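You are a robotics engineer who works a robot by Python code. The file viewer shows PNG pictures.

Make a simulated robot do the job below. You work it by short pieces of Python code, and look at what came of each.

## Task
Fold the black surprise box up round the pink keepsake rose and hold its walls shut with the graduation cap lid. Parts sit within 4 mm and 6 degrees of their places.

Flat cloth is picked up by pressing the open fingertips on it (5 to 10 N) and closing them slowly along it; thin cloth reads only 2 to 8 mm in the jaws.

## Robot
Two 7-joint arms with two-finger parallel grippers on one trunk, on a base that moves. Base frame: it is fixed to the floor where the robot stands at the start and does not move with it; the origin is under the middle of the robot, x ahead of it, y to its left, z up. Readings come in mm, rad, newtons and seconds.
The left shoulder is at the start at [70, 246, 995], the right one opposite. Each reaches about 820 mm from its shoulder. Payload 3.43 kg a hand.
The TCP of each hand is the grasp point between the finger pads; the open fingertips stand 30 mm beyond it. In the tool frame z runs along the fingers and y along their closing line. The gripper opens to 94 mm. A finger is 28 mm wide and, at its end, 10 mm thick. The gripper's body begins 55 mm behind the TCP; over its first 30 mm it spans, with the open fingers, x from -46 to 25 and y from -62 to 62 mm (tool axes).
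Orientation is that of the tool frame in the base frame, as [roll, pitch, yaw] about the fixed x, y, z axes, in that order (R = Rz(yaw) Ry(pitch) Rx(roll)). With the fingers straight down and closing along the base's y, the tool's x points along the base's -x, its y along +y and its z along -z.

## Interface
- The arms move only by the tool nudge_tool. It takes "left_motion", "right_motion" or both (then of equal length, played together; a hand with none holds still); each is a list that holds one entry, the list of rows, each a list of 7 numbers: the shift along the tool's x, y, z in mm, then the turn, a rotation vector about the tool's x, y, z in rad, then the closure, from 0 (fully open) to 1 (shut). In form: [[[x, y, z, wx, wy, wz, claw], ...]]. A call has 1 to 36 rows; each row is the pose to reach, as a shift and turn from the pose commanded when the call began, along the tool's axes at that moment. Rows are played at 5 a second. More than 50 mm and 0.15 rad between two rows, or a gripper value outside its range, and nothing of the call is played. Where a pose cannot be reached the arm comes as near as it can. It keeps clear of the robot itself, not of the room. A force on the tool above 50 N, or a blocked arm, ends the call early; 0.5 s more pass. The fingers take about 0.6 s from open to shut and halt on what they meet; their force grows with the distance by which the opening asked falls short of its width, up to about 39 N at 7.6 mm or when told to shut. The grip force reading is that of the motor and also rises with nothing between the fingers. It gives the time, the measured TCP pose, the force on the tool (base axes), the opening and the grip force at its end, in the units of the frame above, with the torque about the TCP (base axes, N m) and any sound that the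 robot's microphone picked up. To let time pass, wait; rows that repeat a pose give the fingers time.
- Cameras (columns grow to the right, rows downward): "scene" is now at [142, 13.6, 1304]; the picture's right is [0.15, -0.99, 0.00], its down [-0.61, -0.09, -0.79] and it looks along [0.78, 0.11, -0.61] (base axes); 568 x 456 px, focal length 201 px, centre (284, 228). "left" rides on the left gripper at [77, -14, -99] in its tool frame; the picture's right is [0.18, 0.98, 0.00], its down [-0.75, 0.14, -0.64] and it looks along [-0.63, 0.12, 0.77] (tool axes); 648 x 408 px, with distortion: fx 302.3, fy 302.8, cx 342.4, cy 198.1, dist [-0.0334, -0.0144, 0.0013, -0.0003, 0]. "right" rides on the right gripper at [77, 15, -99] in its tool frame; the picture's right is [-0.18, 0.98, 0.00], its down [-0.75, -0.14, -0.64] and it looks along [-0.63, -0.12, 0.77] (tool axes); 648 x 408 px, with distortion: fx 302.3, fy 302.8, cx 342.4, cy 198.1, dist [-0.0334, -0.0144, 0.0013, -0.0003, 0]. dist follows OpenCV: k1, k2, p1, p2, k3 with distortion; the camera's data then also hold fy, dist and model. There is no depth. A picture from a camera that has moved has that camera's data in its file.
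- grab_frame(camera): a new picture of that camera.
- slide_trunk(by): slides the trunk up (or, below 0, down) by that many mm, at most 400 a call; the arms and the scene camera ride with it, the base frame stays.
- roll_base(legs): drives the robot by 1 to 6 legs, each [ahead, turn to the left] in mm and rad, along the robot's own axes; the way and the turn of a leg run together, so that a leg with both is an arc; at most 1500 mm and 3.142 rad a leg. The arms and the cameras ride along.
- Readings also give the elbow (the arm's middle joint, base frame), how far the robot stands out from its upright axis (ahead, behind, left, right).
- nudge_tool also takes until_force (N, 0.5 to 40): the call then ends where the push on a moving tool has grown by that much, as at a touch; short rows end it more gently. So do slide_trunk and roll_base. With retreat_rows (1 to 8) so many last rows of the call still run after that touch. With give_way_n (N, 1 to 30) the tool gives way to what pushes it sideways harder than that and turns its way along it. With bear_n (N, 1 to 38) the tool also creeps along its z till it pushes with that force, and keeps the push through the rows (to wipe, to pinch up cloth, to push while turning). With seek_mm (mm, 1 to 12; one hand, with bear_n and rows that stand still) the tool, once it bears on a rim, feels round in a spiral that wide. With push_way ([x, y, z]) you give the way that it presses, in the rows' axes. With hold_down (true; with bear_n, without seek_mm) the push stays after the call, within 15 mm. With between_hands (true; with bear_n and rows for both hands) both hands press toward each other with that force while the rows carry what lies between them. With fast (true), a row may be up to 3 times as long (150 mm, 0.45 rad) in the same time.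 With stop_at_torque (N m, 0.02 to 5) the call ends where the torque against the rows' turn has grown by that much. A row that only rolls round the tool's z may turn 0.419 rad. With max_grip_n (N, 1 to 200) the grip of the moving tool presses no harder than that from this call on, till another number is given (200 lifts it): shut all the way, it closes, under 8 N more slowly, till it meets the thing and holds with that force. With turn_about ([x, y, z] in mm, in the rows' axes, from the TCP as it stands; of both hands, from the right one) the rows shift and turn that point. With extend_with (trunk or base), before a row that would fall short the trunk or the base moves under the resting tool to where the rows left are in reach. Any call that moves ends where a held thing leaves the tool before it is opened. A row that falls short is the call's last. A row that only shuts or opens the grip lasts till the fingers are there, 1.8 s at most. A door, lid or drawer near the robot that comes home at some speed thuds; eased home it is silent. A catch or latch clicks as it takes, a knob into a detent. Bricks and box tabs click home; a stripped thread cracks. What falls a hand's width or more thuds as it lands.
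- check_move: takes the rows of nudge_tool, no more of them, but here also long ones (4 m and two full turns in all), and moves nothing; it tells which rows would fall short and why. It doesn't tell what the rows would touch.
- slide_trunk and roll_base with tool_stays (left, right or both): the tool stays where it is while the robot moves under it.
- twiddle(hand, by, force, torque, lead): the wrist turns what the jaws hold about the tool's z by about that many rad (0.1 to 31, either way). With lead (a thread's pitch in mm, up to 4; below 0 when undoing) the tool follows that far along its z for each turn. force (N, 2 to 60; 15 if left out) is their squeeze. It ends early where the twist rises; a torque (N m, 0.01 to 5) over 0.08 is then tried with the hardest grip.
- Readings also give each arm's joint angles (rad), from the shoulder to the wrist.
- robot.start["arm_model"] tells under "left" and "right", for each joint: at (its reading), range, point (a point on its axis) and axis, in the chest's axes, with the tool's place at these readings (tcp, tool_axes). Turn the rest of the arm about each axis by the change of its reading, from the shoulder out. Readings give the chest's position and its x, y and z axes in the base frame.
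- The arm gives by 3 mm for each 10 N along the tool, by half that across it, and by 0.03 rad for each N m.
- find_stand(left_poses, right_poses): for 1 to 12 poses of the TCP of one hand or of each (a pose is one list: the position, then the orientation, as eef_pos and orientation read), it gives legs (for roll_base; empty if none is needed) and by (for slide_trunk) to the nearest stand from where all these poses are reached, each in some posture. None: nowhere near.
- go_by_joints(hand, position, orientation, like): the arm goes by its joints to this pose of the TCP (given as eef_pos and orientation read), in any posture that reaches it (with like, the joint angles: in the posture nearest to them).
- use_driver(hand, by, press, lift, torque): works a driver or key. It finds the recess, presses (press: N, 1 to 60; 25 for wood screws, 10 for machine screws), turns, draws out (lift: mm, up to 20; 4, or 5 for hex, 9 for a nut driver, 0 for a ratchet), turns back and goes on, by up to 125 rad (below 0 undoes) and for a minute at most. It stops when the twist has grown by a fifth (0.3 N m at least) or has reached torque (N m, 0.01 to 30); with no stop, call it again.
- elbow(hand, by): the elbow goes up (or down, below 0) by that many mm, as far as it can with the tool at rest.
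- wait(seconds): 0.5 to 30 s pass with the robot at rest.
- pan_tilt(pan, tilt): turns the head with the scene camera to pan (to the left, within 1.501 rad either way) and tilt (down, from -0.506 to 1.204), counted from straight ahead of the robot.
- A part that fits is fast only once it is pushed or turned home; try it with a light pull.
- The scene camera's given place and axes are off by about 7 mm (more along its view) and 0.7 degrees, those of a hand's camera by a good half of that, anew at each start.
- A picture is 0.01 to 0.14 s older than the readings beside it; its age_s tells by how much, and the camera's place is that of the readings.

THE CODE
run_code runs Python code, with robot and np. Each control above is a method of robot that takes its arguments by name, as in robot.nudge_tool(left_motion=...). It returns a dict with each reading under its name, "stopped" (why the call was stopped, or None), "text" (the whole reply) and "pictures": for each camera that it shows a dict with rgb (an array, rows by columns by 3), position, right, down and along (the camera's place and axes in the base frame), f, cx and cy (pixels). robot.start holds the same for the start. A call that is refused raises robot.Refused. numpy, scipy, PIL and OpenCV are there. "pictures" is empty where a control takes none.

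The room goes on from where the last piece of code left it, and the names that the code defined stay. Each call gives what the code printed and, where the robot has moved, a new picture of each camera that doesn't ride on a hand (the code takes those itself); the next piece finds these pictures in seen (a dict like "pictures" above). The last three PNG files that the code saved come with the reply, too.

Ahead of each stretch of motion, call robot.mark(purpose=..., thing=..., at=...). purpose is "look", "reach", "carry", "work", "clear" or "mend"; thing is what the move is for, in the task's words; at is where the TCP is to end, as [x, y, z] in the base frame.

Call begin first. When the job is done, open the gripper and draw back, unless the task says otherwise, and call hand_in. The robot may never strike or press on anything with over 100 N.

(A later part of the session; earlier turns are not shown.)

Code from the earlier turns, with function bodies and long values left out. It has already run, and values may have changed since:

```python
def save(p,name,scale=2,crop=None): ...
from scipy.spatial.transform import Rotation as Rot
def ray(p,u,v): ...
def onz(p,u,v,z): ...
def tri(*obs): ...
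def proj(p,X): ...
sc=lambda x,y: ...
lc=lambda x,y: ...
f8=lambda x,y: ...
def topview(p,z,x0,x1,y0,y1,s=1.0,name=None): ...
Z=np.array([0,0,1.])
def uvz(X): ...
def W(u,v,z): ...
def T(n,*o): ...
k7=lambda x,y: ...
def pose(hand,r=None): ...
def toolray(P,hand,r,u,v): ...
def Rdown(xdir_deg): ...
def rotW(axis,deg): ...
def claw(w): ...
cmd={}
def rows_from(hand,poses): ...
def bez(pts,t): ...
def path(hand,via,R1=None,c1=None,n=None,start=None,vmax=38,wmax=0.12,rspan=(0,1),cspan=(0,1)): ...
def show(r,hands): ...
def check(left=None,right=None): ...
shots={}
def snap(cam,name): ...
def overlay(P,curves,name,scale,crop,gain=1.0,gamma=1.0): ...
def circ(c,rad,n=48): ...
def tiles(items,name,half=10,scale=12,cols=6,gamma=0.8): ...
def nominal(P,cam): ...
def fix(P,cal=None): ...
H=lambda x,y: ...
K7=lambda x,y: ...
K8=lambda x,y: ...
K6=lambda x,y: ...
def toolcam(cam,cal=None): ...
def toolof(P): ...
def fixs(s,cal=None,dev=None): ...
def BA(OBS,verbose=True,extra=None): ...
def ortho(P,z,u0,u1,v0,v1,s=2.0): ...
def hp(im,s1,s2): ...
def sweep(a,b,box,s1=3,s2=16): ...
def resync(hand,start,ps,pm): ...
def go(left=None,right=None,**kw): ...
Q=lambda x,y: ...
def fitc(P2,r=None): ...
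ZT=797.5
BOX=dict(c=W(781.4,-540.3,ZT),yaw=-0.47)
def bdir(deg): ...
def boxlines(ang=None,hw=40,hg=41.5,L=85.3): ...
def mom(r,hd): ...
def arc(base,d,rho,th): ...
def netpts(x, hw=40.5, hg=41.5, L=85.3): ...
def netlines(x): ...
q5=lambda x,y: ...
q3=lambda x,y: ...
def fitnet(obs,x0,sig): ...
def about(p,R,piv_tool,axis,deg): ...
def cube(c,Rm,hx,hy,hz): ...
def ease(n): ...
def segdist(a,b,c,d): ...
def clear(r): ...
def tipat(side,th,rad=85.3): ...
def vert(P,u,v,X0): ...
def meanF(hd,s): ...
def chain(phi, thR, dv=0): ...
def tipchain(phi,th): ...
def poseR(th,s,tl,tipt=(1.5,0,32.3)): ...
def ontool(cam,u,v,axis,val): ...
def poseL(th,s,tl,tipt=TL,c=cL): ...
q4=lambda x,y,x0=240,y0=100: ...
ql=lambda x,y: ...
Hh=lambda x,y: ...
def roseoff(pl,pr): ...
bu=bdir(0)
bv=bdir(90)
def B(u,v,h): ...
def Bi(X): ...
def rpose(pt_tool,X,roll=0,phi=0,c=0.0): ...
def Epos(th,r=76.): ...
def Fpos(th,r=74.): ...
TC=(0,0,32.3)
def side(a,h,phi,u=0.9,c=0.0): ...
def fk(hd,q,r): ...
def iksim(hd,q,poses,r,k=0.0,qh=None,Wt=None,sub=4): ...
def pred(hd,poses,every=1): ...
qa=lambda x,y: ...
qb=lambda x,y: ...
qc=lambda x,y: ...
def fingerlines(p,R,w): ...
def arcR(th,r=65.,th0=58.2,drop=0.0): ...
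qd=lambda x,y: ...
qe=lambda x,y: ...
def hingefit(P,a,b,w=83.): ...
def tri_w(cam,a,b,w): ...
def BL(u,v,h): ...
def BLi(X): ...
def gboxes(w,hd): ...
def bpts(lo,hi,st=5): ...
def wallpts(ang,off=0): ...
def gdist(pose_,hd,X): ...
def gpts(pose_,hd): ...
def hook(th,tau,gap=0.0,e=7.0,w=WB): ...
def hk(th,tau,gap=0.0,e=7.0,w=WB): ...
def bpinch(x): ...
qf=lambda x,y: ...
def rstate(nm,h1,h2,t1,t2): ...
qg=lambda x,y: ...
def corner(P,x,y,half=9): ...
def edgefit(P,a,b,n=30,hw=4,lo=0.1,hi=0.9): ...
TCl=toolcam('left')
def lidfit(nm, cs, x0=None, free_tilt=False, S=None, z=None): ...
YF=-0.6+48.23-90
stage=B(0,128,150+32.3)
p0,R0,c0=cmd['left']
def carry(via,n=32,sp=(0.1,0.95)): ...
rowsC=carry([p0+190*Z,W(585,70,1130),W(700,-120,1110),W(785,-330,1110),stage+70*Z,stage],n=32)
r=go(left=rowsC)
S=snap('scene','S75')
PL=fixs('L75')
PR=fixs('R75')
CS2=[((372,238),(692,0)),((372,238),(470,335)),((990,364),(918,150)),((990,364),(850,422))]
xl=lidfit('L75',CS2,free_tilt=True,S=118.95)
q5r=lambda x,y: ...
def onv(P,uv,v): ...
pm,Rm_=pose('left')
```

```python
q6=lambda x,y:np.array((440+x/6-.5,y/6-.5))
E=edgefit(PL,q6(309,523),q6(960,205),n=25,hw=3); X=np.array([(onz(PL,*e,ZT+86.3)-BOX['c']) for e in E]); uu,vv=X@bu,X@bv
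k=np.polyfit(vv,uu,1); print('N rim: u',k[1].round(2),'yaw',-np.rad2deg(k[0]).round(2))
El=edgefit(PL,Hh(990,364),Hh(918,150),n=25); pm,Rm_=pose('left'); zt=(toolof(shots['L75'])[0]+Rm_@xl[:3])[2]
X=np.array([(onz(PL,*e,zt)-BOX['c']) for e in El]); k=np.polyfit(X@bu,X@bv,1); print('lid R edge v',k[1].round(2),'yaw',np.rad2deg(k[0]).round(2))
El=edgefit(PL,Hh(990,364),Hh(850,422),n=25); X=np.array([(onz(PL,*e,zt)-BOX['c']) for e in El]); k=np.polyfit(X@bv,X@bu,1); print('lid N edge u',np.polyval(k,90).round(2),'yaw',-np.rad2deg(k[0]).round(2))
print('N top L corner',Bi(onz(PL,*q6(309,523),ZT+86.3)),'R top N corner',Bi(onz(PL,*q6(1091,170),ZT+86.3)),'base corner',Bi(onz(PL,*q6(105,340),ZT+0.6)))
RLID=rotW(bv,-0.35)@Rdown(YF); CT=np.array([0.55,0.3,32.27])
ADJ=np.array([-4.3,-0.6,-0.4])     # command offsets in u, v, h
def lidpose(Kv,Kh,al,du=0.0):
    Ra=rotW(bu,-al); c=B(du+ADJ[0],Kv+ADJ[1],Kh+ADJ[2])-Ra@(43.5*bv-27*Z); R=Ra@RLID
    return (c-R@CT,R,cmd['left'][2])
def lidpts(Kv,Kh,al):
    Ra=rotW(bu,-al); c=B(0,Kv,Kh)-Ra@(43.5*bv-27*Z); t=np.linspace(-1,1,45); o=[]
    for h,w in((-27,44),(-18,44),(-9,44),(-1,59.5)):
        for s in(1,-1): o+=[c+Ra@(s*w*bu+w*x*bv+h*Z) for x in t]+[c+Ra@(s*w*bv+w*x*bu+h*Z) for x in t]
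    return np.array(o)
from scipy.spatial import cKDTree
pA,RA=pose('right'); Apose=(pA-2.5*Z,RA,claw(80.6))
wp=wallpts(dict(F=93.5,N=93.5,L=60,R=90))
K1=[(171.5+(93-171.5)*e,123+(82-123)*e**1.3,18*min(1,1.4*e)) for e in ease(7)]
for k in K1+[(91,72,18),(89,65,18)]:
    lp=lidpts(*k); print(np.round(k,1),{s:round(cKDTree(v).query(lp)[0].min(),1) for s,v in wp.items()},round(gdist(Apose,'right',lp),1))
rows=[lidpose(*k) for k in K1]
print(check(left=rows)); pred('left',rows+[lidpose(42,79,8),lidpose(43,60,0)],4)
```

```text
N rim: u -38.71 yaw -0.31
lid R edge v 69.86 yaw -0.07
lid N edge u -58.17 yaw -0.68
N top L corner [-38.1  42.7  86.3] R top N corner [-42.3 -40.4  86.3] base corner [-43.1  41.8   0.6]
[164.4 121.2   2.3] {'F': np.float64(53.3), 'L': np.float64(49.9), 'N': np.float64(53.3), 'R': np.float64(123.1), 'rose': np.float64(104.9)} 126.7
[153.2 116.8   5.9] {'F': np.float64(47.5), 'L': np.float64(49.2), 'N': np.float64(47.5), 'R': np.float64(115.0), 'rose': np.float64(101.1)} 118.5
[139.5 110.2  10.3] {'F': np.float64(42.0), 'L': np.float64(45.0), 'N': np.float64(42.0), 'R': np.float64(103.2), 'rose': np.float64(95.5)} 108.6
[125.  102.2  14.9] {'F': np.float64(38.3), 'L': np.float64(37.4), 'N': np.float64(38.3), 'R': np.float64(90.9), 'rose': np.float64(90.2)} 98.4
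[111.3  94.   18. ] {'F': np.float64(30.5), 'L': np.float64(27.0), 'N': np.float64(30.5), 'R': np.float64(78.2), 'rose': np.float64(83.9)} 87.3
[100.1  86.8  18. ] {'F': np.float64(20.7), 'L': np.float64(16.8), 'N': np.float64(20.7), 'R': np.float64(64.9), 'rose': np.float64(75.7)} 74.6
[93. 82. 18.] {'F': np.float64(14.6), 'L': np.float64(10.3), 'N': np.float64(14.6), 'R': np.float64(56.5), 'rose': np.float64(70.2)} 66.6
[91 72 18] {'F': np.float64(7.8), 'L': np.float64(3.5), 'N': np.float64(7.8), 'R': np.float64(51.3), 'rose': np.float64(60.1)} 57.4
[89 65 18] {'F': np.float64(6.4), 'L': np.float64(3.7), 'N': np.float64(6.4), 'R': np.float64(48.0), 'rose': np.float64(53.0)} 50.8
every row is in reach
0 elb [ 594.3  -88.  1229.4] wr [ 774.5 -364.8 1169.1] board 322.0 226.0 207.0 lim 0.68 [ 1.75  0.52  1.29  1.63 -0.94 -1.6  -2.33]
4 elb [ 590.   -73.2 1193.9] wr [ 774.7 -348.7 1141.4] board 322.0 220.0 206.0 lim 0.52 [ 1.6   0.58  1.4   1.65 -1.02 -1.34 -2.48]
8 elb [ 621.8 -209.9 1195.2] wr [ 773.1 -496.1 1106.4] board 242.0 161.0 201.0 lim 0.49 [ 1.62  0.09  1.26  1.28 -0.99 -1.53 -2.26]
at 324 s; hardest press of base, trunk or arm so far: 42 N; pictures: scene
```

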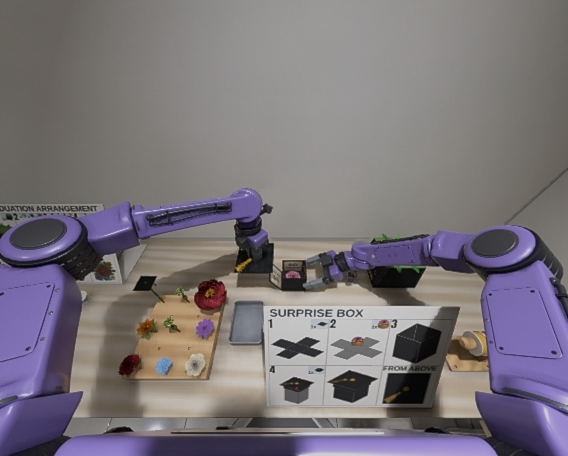

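```python
ADJ=np.array([-3.3,-0.3,-0.4])
rows=[lidpose(*k) for k in K1]
robot.mark(purpose='carry',thing='graduation cap lid',at=lidpose(43.5,60,0)[0].tolist())
r=go(left=rows); clear(r)
R_=snap('right','R76'); L_=snap('left','L76'); S=snap('scene','S76')
PL=fixs('L76'); PR=fixs('R76')
def skirt(Kv,Kh,al,w=44.7,d=(0,0,0)):
    Ra=rotW(bu,-al); c=B(d[0],Kv+d[1],Kh+d[2])-Ra@(43.5*bv-27*Z)
    return [np.array([c+Ra@(a*w*bu+b*w*bv+h*Z) for a,b,h in q]) for q in(((1,-1,-2),(1,-1,-27),(-1,-1,-27),(-1,-1,-2)),((1,-1,-27),(1,1,-27),(-1,1,-27),(-1,-1,-27)))]
overlay(PL,netlines(np.array([-1.7,1.5,0,0,0,0,93.5,60,93.5,90])),'l.png',2,(0,0,648,408),gamma=0.7); overlay(PR,skirt(93,82,18,d=(0.8,0,0)),'r.png',6,(260,200,460,300),gamma=0.5); save(S,'s.png',6,(220,210,420,320))
```

```text
left uvz [ 777.9 -423.5  950.6] err [1.9 1.9 1.9] rot err [-0.02  0.16 -0.14] F [-0.3 -0.3 -0.4] w 16.7 gf 15.3 elb [ 597.9  -88.2 1189.3] q [1.581, 0.524, 1.393, 1.599, -1.033, -1.325, -2.477]
stopped None ["left joints allow a turn about the tool's z of: [0.524, -6.283]", 'hardest press of base, trunk or arm so far: 42 N'] chest z 1190.7 t 325.8
left board clearance (axis): upper 314.0 fore 213.0 hand 207.0
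right board clearance (axis): upper 149.0 fore 105.0 hand 230.0
at 326 s; hardest press of base, trunk or arm so far: 42 N; pictures: scene, l.png, r.png, s.png
```

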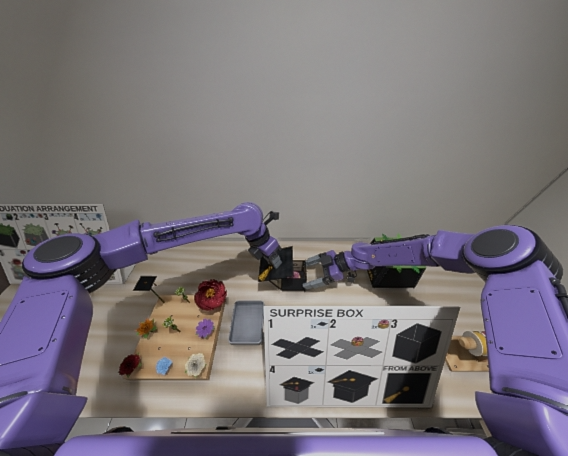

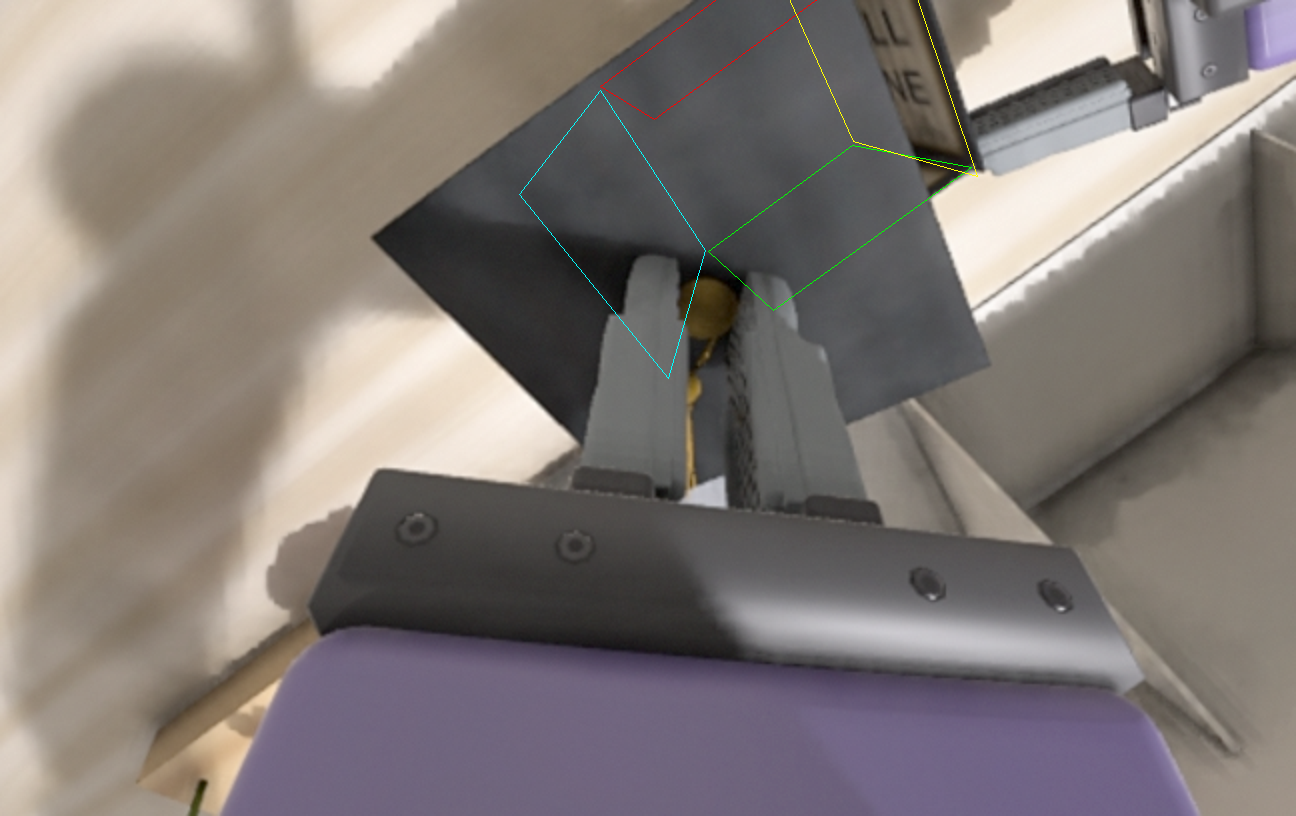

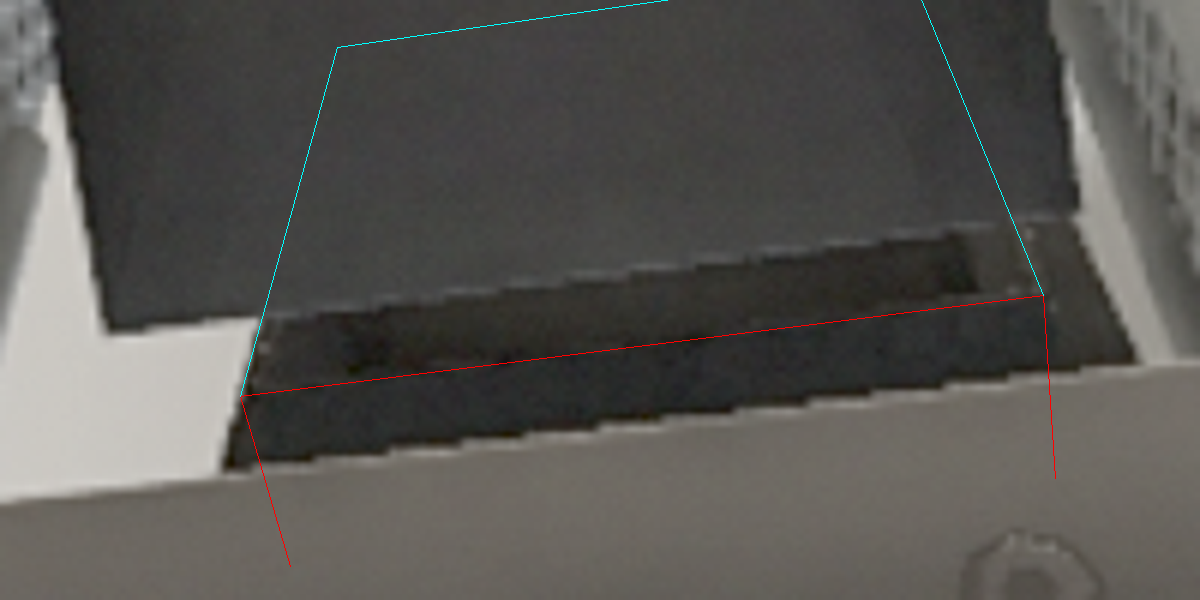

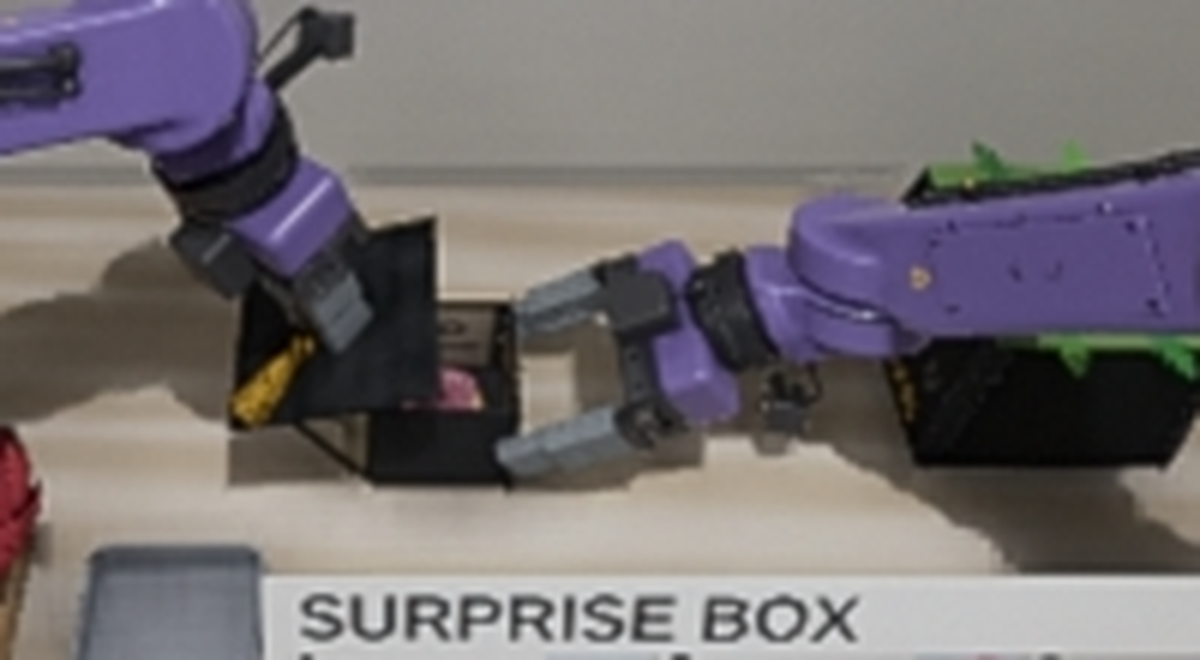

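```python
xl=lidfit('L76',[((372,238),(692,0)),((372,238),(570,435)),((990,364),(935,200)),((990,364),(935,386))],free_tilt=True,S=118.95)
overlay(PL,[],'l.png',8,(420,0,540,110),gamma=0.55)
# camera pose from the commanded tool pose
pc,Rc,_=cmd['left']; Q=dict(TCl); Q['rgb']=shots['L76']['rgb']; Q['position']=pc+Rc@TCl['position']
for k in('right','down','along'): Q[k]=Rc@TCl[k]
E=edgefit(Q,Hh(927,0),Hh(965,115),n=20,hw=3); X=np.array([(onz(Q,*e,ZT+86.5)-BOX['c']) for e in E]); k=np.polyfit(X@bu,X@bv,1); print('R rim outer in command frame: v',k[1].round(2),'yaw',np.rad2deg(k[0]).round(2),len(E),(X@bu).min(),(X@bu).max())
print('corner',Bi(onz(Q,*Hh(984,173),ZT+86.5)))
c=pc+Rc@xl[:3]; Ra=rotW(bu,-18); print('K in command frame',Bi(c+Ra@(43.5*bv-27*Z)))
```

```text
L76 [  0.53   0.27  32.23  48.13  -0.47   0.35 118.95] rms 0.08 [30, 30, 30, 30]
R rim outer in command frame: v -43.49 yaw 0.63 20 -16.747962568477448 12.575591723826795
corner [-42.1 -43.1  86.5]
K in command frame [-3.3 92.7 81.6]
at 326 s; hardest press of base, trunk or arm so far: 42 N; pictures: l.png
```

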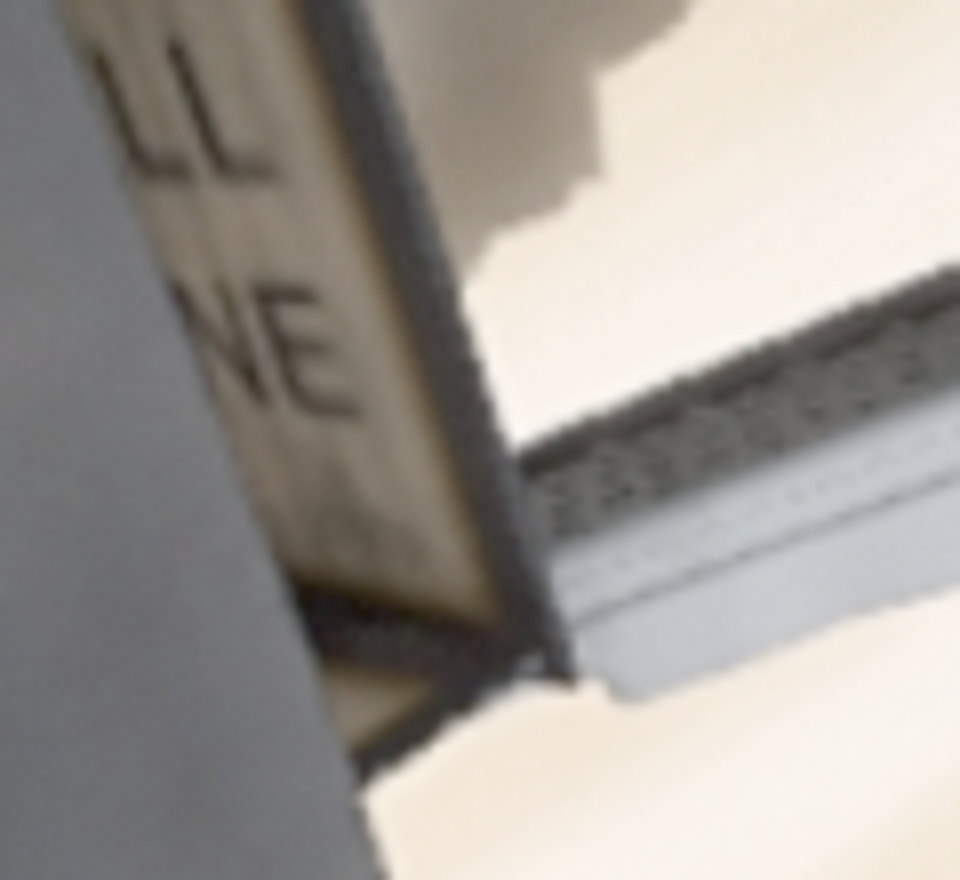

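```python
ADJ=np.array([-2.9,-1.1,-0.2])
def Karc(th):
    a=np.deg2rad(th); al=np.interp(th,[60,90],[18,8.5]); e=9.0; ar=np.deg2rad(al)
    tv,thh=41.5+85.3*np.cos(a)+0.9*np.sin(a),1.2+85.3*np.sin(a)-0.9*np.cos(a)
    Kh=thh-e*np.cos(ar); Kv=max(tv-e*np.sin(ar),41.5+0.9+(Kh-1.2)/np.tan(a))
    return (Kv,Kh,al)
K2=[(92,77,18),(90.5,71,18),(88,66.5,18),(84,65.5,18)]+[Karc(t) for t in(62,65.5,69.5,73.5,77.5,81,84,86.3,88,89,89.5)]
print(np.round(K2,1).tolist()); print([round(k[1]+87*np.sin(np.deg2rad(k[2])),1) for k in K2])
rows=[lidpose(*k) for k in K2]; print(check(left=rows))
robot.mark(purpose='work',thing='left wall of the black surprise box, with the graduation cap lid',at=rows[-1][0].tolist())
r=go(left=rows,until_force=3); clear(r); print('right F',uvz(r['right_contact_force']),r['right_grip_width'])
R_=snap('right','R77'); L_=snap('left','L77'); S=snap('scene','S77')
PL=fixs('L77'); PR=fixs('R77')
xl=lidfit('L77',[((372,238),(692,0)),((372,238),(570,435)),((990,364),(935,200)),((990,364),(935,386))],free_tilt=True,S=118.95)
overlay(PL,[],'l.png',2,(0,0,648,408),gamma=0.7); overlay(PR,skirt(*K2[-1],d=(0.8,0,0)),'r.png',6,(260,200,460,300),gamma=0.5); save(S,'s.png',6,(220,210,420,320))
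```

```text
[[92.0, 77.0, 18.0], [90.5, 71.0, 18.0], [88.0, 66.5, 18.0], [84.0, 65.5, 18.0], [79.7, 67.5, 17.4], [75.2, 69.8, 16.3], [69.9, 72.1, 15.0], [64.5, 74.0, 13.7], [58.9, 75.5, 12.5], [54.3, 76.5, 11.4], [50.4, 77.1, 10.4], [47.3, 77.4, 9.7], [45.1, 77.5, 9.1], [43.7, 77.6, 8.8], [43.1, 77.6, 8.7]]
[np.float64(103.9), np.float64(97.9), np.float64(93.4), np.float64(92.4), np.float64(93.5), np.float64(94.2), np.float64(94.6), np.float64(94.6), np.float64(94.3), np.float64(93.6), np.float64(92.8), np.float64(92.0), np.float64(91.3), np.float64(90.9), np.float64(90.7)]
every row is in reach
left uvz [ 777.2 -486.7  942.1] err [1.5 0.5 2.2] rot err [-0.44 -0.06  0.15] F [ 0.2  0.3 -0.5] w 16.7 gf 15.4 elb [ 616.2 -167.3 1193.9] q [1.609, 0.239, 1.349, 1.401, -1.014, -1.449, -2.318]
stopped None ["left joints allow a turn about the tool's z of: [0.698, -5.585]", 'hardest press of base, trunk or arm so far: 42 N'] chest z 1190.0 t 329.6
left board clearance (axis): upper 271.0 fore 181.0 hand 205.0
right board clearance (axis): upper 149.0 fore 105.0 hand 231.0
right F [-1.1  0.5 -0.5] 80.6
L77 [  0.49   0.25  32.37  48.03  -0.51   0.17 118.95] rms 0.07 [30, 30, 30, 30]
at 330 s; hardest press of base, trunk or arm so far: 42 N; pictures: scene, l.png, r.png, s.png
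```

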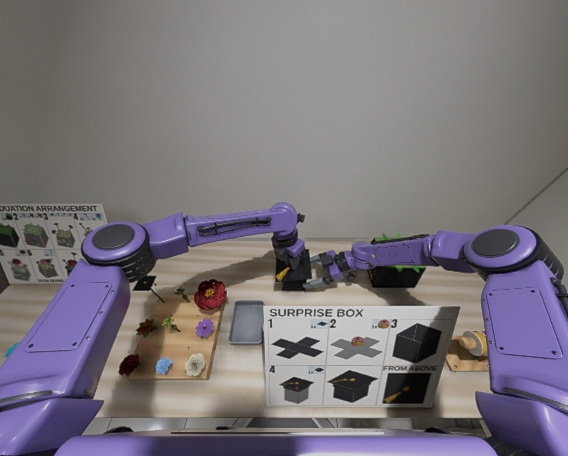

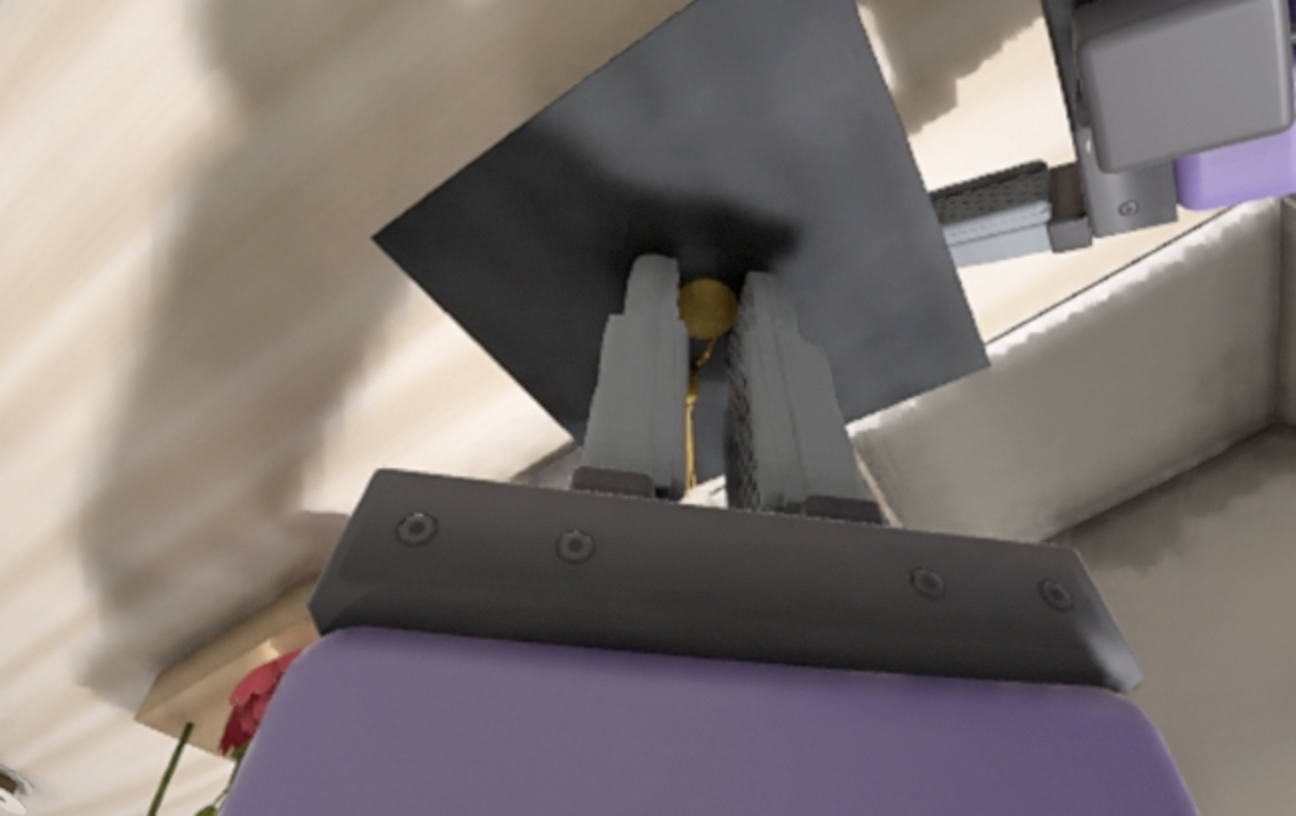

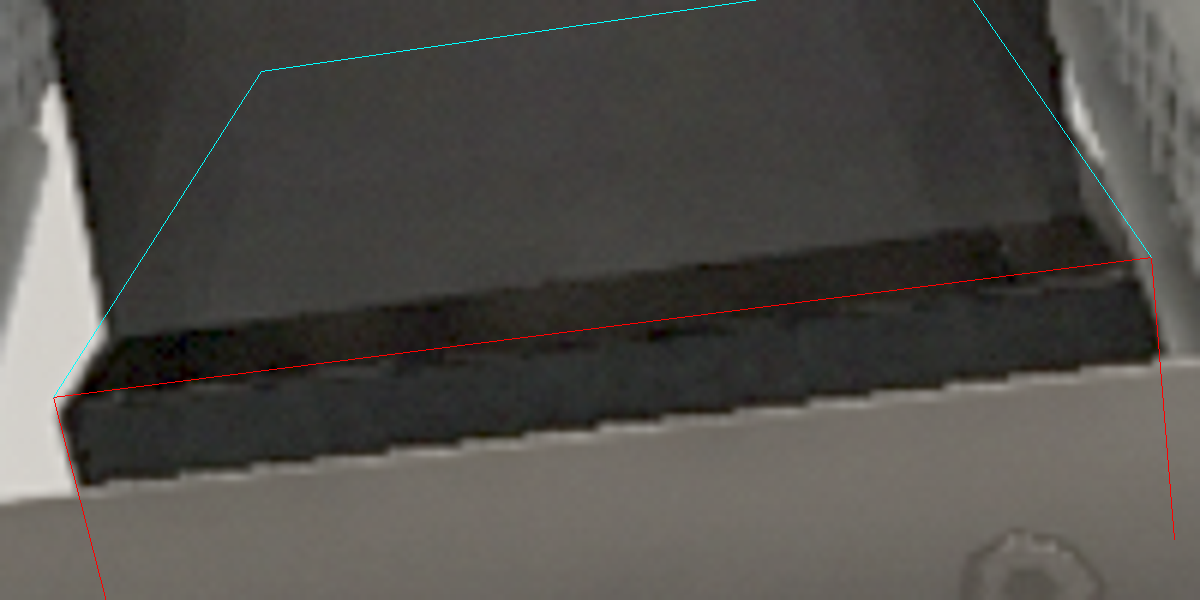

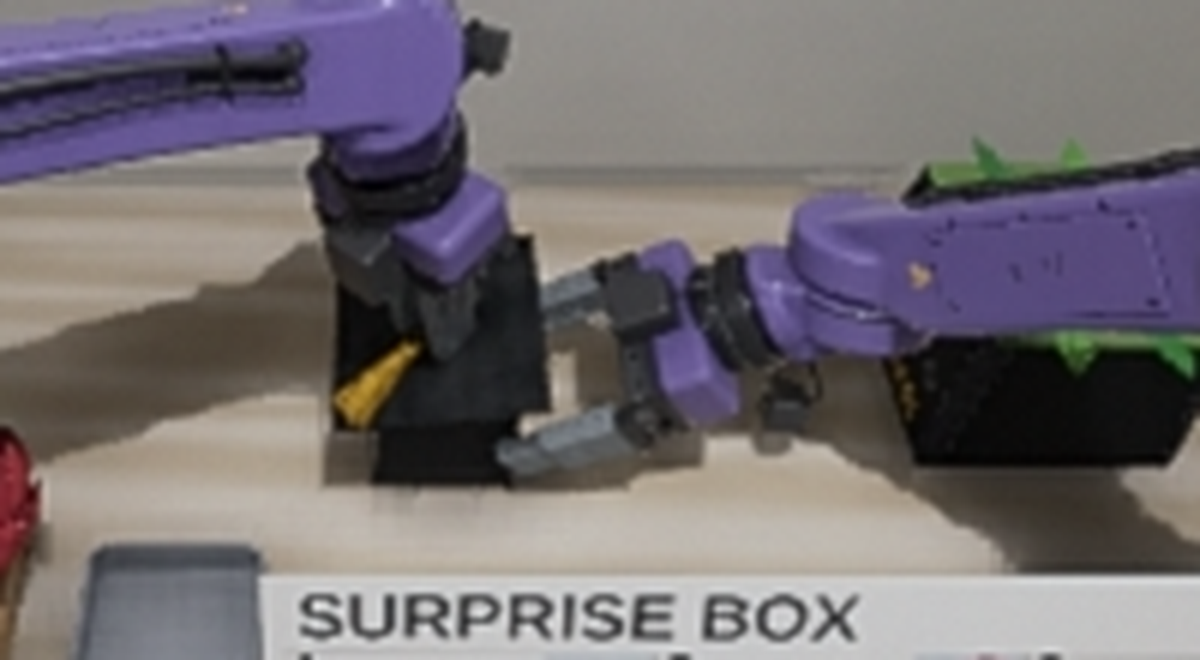

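```python
K3=[(42.3,77.4,8.4),(41.7,77.2,7.8),(41.6,77.0,7.0),(41.6,76.8,6.1),(41.6,76.6,5.2),(41.7,76.4,4.3),(41.9,76.2,3.3),(42.2,76.0,2.2)]
rows=[lidpose(*k) for k in K3]
robot.mark(purpose='work',thing='graduation cap lid',at=rows[-1][0].tolist())
r=go(left=rows,until_force=3); print('right F',uvz(r['right_contact_force']),r['right_grip_width'],mom(r,'left'))
R_=snap('right','R78'); L_=snap('left','L78'); S=snap('scene','S78')
PL=fixs('L78'); PR=fixs('R78')
CS3=[((372,238),(692,0)),((372,238),(570,435)),((990,364),(935,200)),((990,364),(935,386))]
xl=lidfit('L78',CS3,free_tilt=True,S=118.95)
overlay(PR,[],'r.png',5,(240,150,480,300),gamma=0.5); save(S,'s.png',6,(220,210,420,320))
```

```text
left uvz [ 777.9 -494.6  935.3] err [2.3 0.6 1.1] rot err [-0.11  0.08  0.  ] F [ 0.4 -0.1 -0.1] w 16.7 gf 15.6 elb [ 619.8 -198.5 1201.5] q [1.635, 0.133, 1.297, 1.314, -0.976, -1.538, -2.265]
stopped None ["left joints allow a turn about the tool's z of: [0.873, -4.887]", 'hardest press of base, trunk or arm so far: 42 N'] chest z 1190.0 t 331.6
right F [-0.3 -1.  -0.1] 80.6 [ 16.5 -11.4  30. ]
L78 [  0.38   0.21  31.92  48.13  -0.76   0.35 118.95] rms 0.09 [30, 30, 29, 30]
at 332 s; hardest press of base, trunk or arm so far: 42 N; pictures: scene, r.png, s.png
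```

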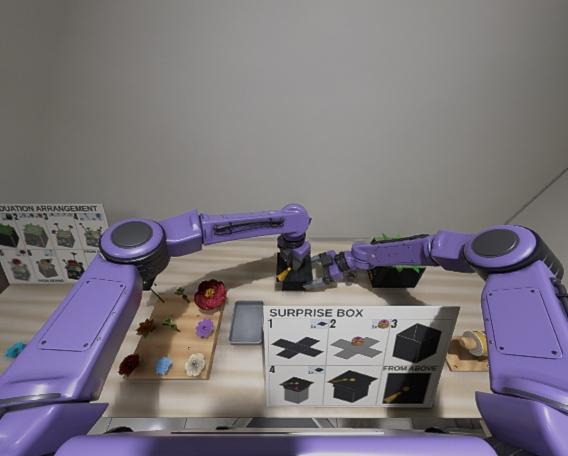

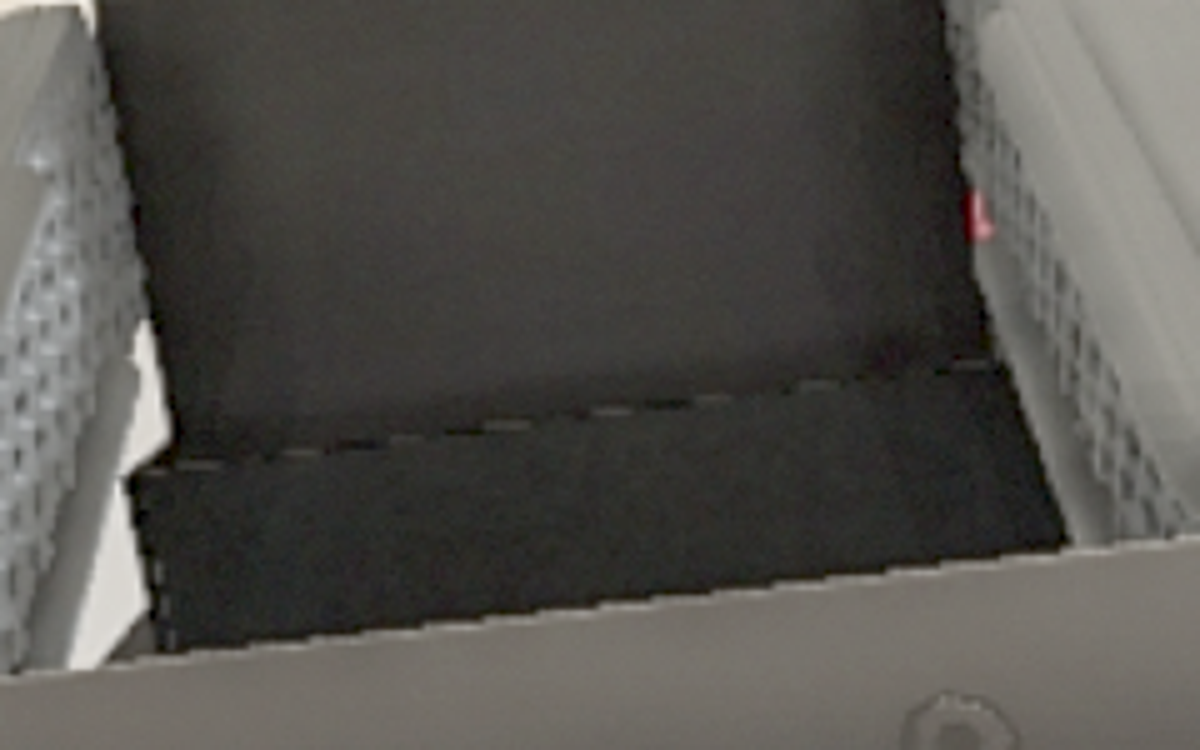

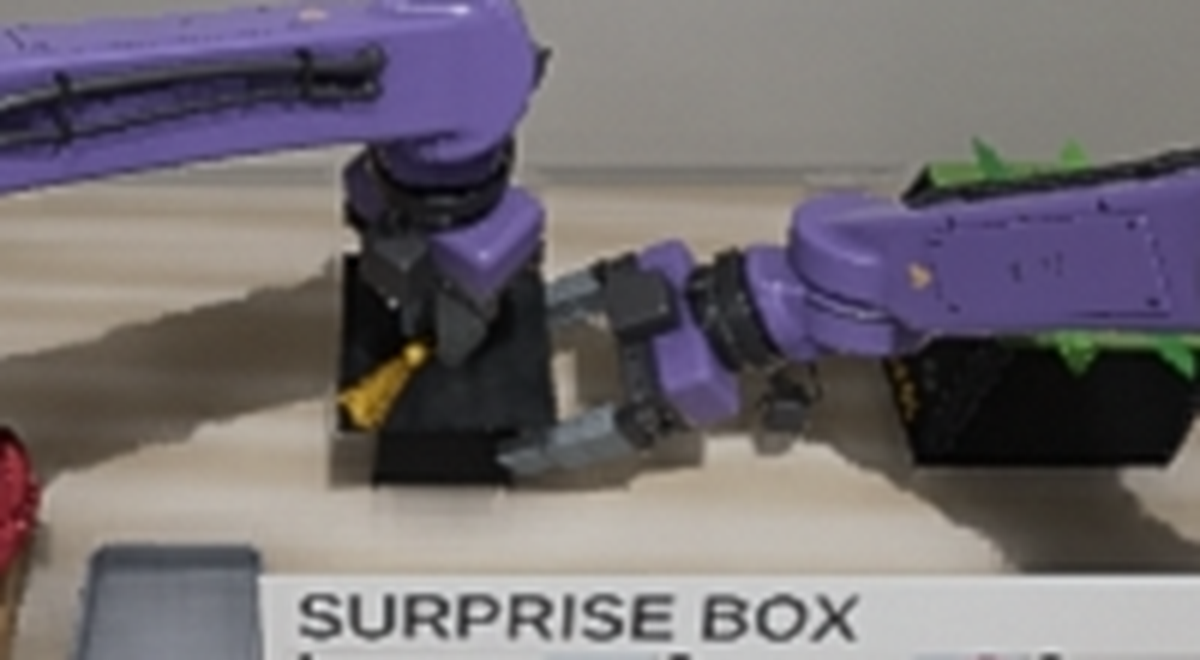

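```python
K4=[(42.7,74.8,1.2),(43.0,73.0,0.4),(43.1,70.8,0),(43.1,69.3,0)]
rows=[lidpose(*k) for k in K4]
r=go(left=rows,until_force=4); print('right F',uvz(r['right_contact_force']),r['right_grip_width'],mom(r,'left'))
R_=snap('right','R79'); overlay(fixs('R79'),skirt(*K4[-1],d=(0.8,0,0)),'r.png',4,(200,30,520,300),gamma=0.5)
p0,R0,c0=cmd['right']; t0=Bi(p0+R0@np.array(TC)); print(t0)
a0=t0[1]+41.5
rowsA=[(p0,R0,claw(88)),(p0,R0,0.0)]+[side(a0-38*e,t0[2]+4*e,56.5-9*e,u=t0[0]) for e in ease(6)]
lp=lidpts(*K4[-1]); print([round(gdist((p-2*Z,R,c),'right',lp),1) for p,R,c in rowsA])
print(check(right=rowsA)); pred('right',rowsA,2)
```

```text
left uvz [ 778.7 -495.5  928.3] err [3.1 1.1 2.4] rot err [-0.39 -0.03  0.15] F [ 0.2 -0.3 -0.4] w 16.7 gf 15.1 elb [ 620.7 -208.6 1197.6] q [1.63, 0.098, 1.276, 1.278, -0.972, -1.555, -2.258]
stopped None ["left joints allow a turn about the tool's z of: [0.873, -4.712]", 'hardest press of base, trunk or arm so far: 42 N'] chest z 1190.0 t 332.8
right F [-0.7  0.4  0.6] 80.6 [-27.8  -5.1  50. ]
[ -0.1 -37.2  45.5]
[np.float64(3.5), np.float64(4.6), np.float64(6.0), np.float64(8.6), np.float64(12.4), np.float64(16.6), np.float64(21.1), np.float64(24.4)]
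every row is in reach
0 elb [ 584.  -830.4 1217. ] wr [ 776.5 -718.2  965.7] board 150.0 105.0 230.0 lim 0.92 [ 1.77  0.52  0.53  1.47  0.7  -0.84 -2.06]
2 elb [ 583.5 -830.4 1221.2] wr [ 776.5 -720.3  969.4] board 154.0 107.0 228.0 lim 0.92 [ 1.79  0.52  0.52  1.48  0.69 -0.83 -2.05]
4 elb [ 581.8 -829.5 1235.6] wr [ 776.4 -727.1  981.9] board 166.0 115.0 223.0 lim 0.91 [ 1.85  0.51  0.46  1.51  0.66 -0.81 -2.02]
6 elb [ 580.  -827.4 1249.5] wr [ 776.3 -733.1  993.9] board 178.0 122.0 219.0 lim 0.9 [ 1.9   0.49  0.41  1.53  0.63 -0.8  -1.99]
7 elb [ 579.5 -826.5 1253.4] wr [ 776.3 -734.8  997.2] board 181.0 124.0 218.0 lim 0.89 [ 1.92  0.49  0.39  1.54  0.62 -0.79 -1.99]
at 333 s; hardest press of base, trunk or arm so far: 42 N; pictures: scene, r.png
```

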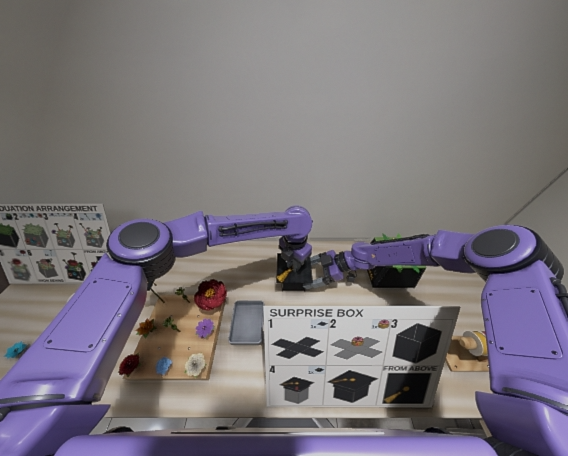

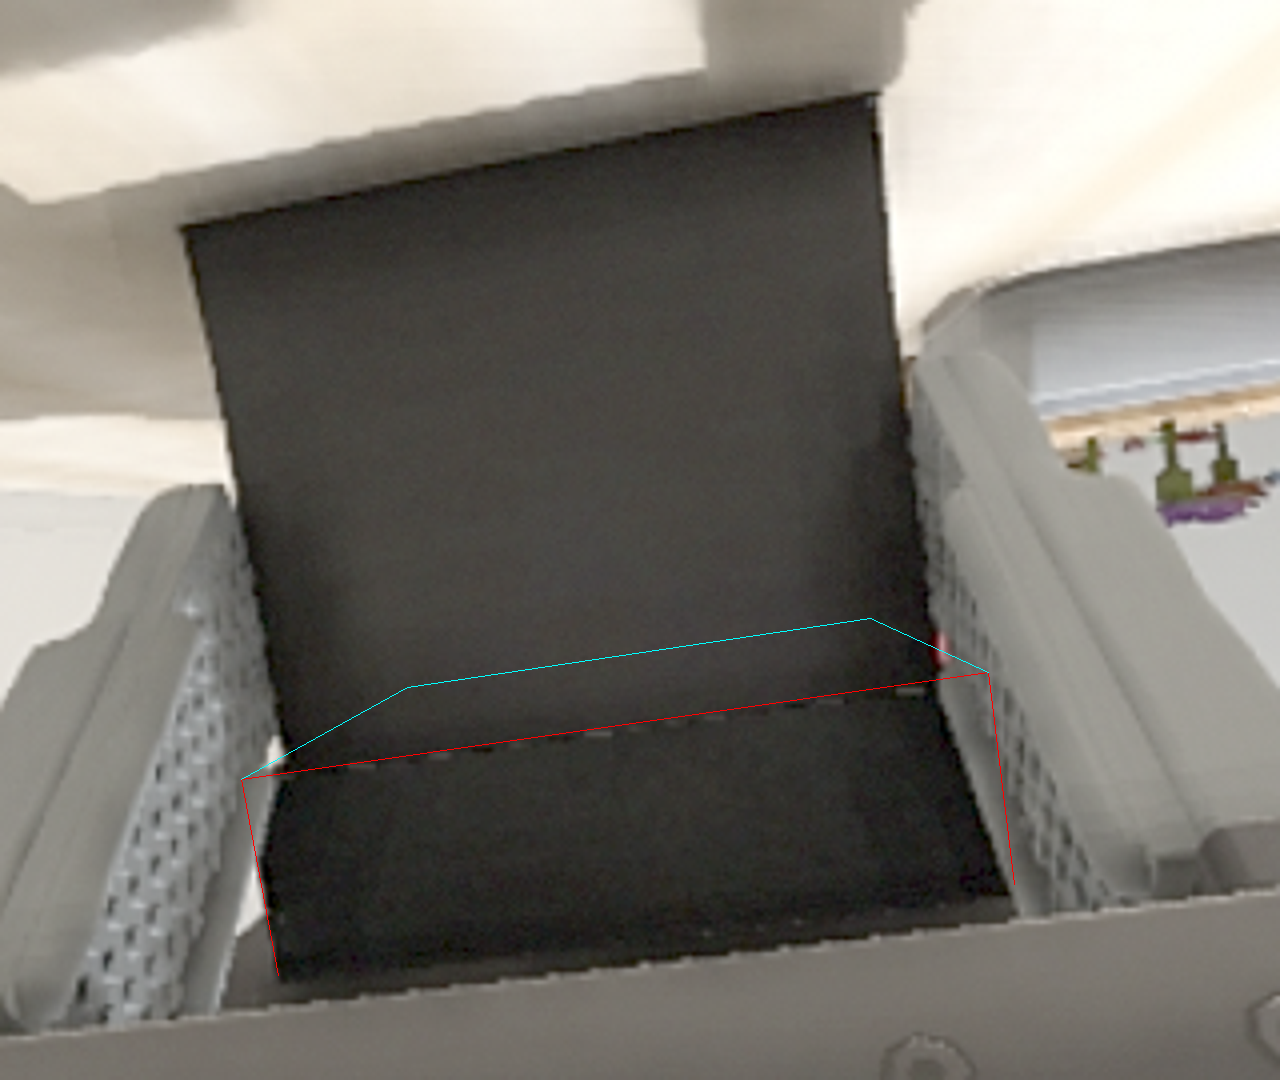

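```python
robot.mark(purpose='clear',thing='walls of the black surprise box',at=rowsA[-1][0].tolist())
r=go(right=rowsA); clear(r); print('left F',uvz(r['left_contact_force']))
R_=snap('right','R80')
rows=[lidpose(43.3,h,0) for h in(67,64.5,62.5,61,59.8,58.6,57.4,56.2,55)]
robot.mark(purpose='work',thing='graduation cap lid',at=lidpose(43.3,60,0)[0].tolist())
r=go(left=rows,until_force=6); print(mom(r,'left'))
R_=snap('right','R81'); L_=snap('left','L81'); S=snap('scene','S81')
xl=lidfit('L81',CS3,free_tilt=True,S=118.95)
pm,Rm_=pose('left'); print('lid top centre',Bi(pm+Rm_@xl[:3]),Bi(toolof(shots['L81'])[0]+Rm_@xl[:3]))
overlay(fixs('R80'),[],'r0.png',4,(220,20,490,290),gamma=0.5); overlay(fixs('R81'),[],'r.png',4,(220,20,490,290),gamma=0.5); save(S,'s.png',6,(220,210,420,320))
```

```text
right uvz [ 778.6 -593.8  869.1] err [0.8 0.9 0.3] rot err [0.29 0.18 0.06] F [ 0.1 -0.3 -0.1] w 94.2 gf 0.0 elb [ 578.9 -825.4 1252. ] q [1.911, 0.494, 0.405, 1.531, 0.616, -0.796, -1.981]
stopped None ["right joints allow a turn about the tool's z of: [5.236, -1.92]", 'hardest press of base, trunk or arm so far: 42 N'] chest z 1190.0 t 335.3
left board clearance (axis): upper 244.0 fore 167.0 hand 206.0
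right board clearance (axis): upper 180.0 fore 123.0 hand 219.0
left F [ 0.6  0.5 -0.7]
left uvz [ 777.4 -495.7  917.4] err [1.8 0.7 0.3] rot err [-0.28 -0.1  -0.02] F [-0.2  0.5 -0.3] w 16.7 gf 15.0 elb [ 621.8 -209.2 1194.8] q [1.618, 0.091, 1.262, 1.271, -0.986, -1.532, -2.267]
stopped stopped in row 9 (left hand): the force on the tool changed by as much as was asked; the commanded pose now lies on the row's line, as far along as the tool got ["left joints allow a turn about the tool's z of: [0.873, -4.712]", 'hardest press of base, trunk or arm so far: 42 N', "stopped in row 9 (left hand): the force on the tool changed by as much as was asked; the commanded pose now lies on the row's line, as far along as the tool got"] chest z 1189.9 t 337.7
[ 54.5 -61.9  20. ]
L81 [  0.46   0.4   32.37  48.23  -0.06  -0.14 118.95] rms 0.08 [30, 30, 30, 30]
lid top centre [-1.3 -0.8 87.5] [-2.2 -0.5 86.9]
at 338 s; hardest press of base, trunk or arm so far: 42 N; pictures: scene, r0.png, r.png, s.png
```

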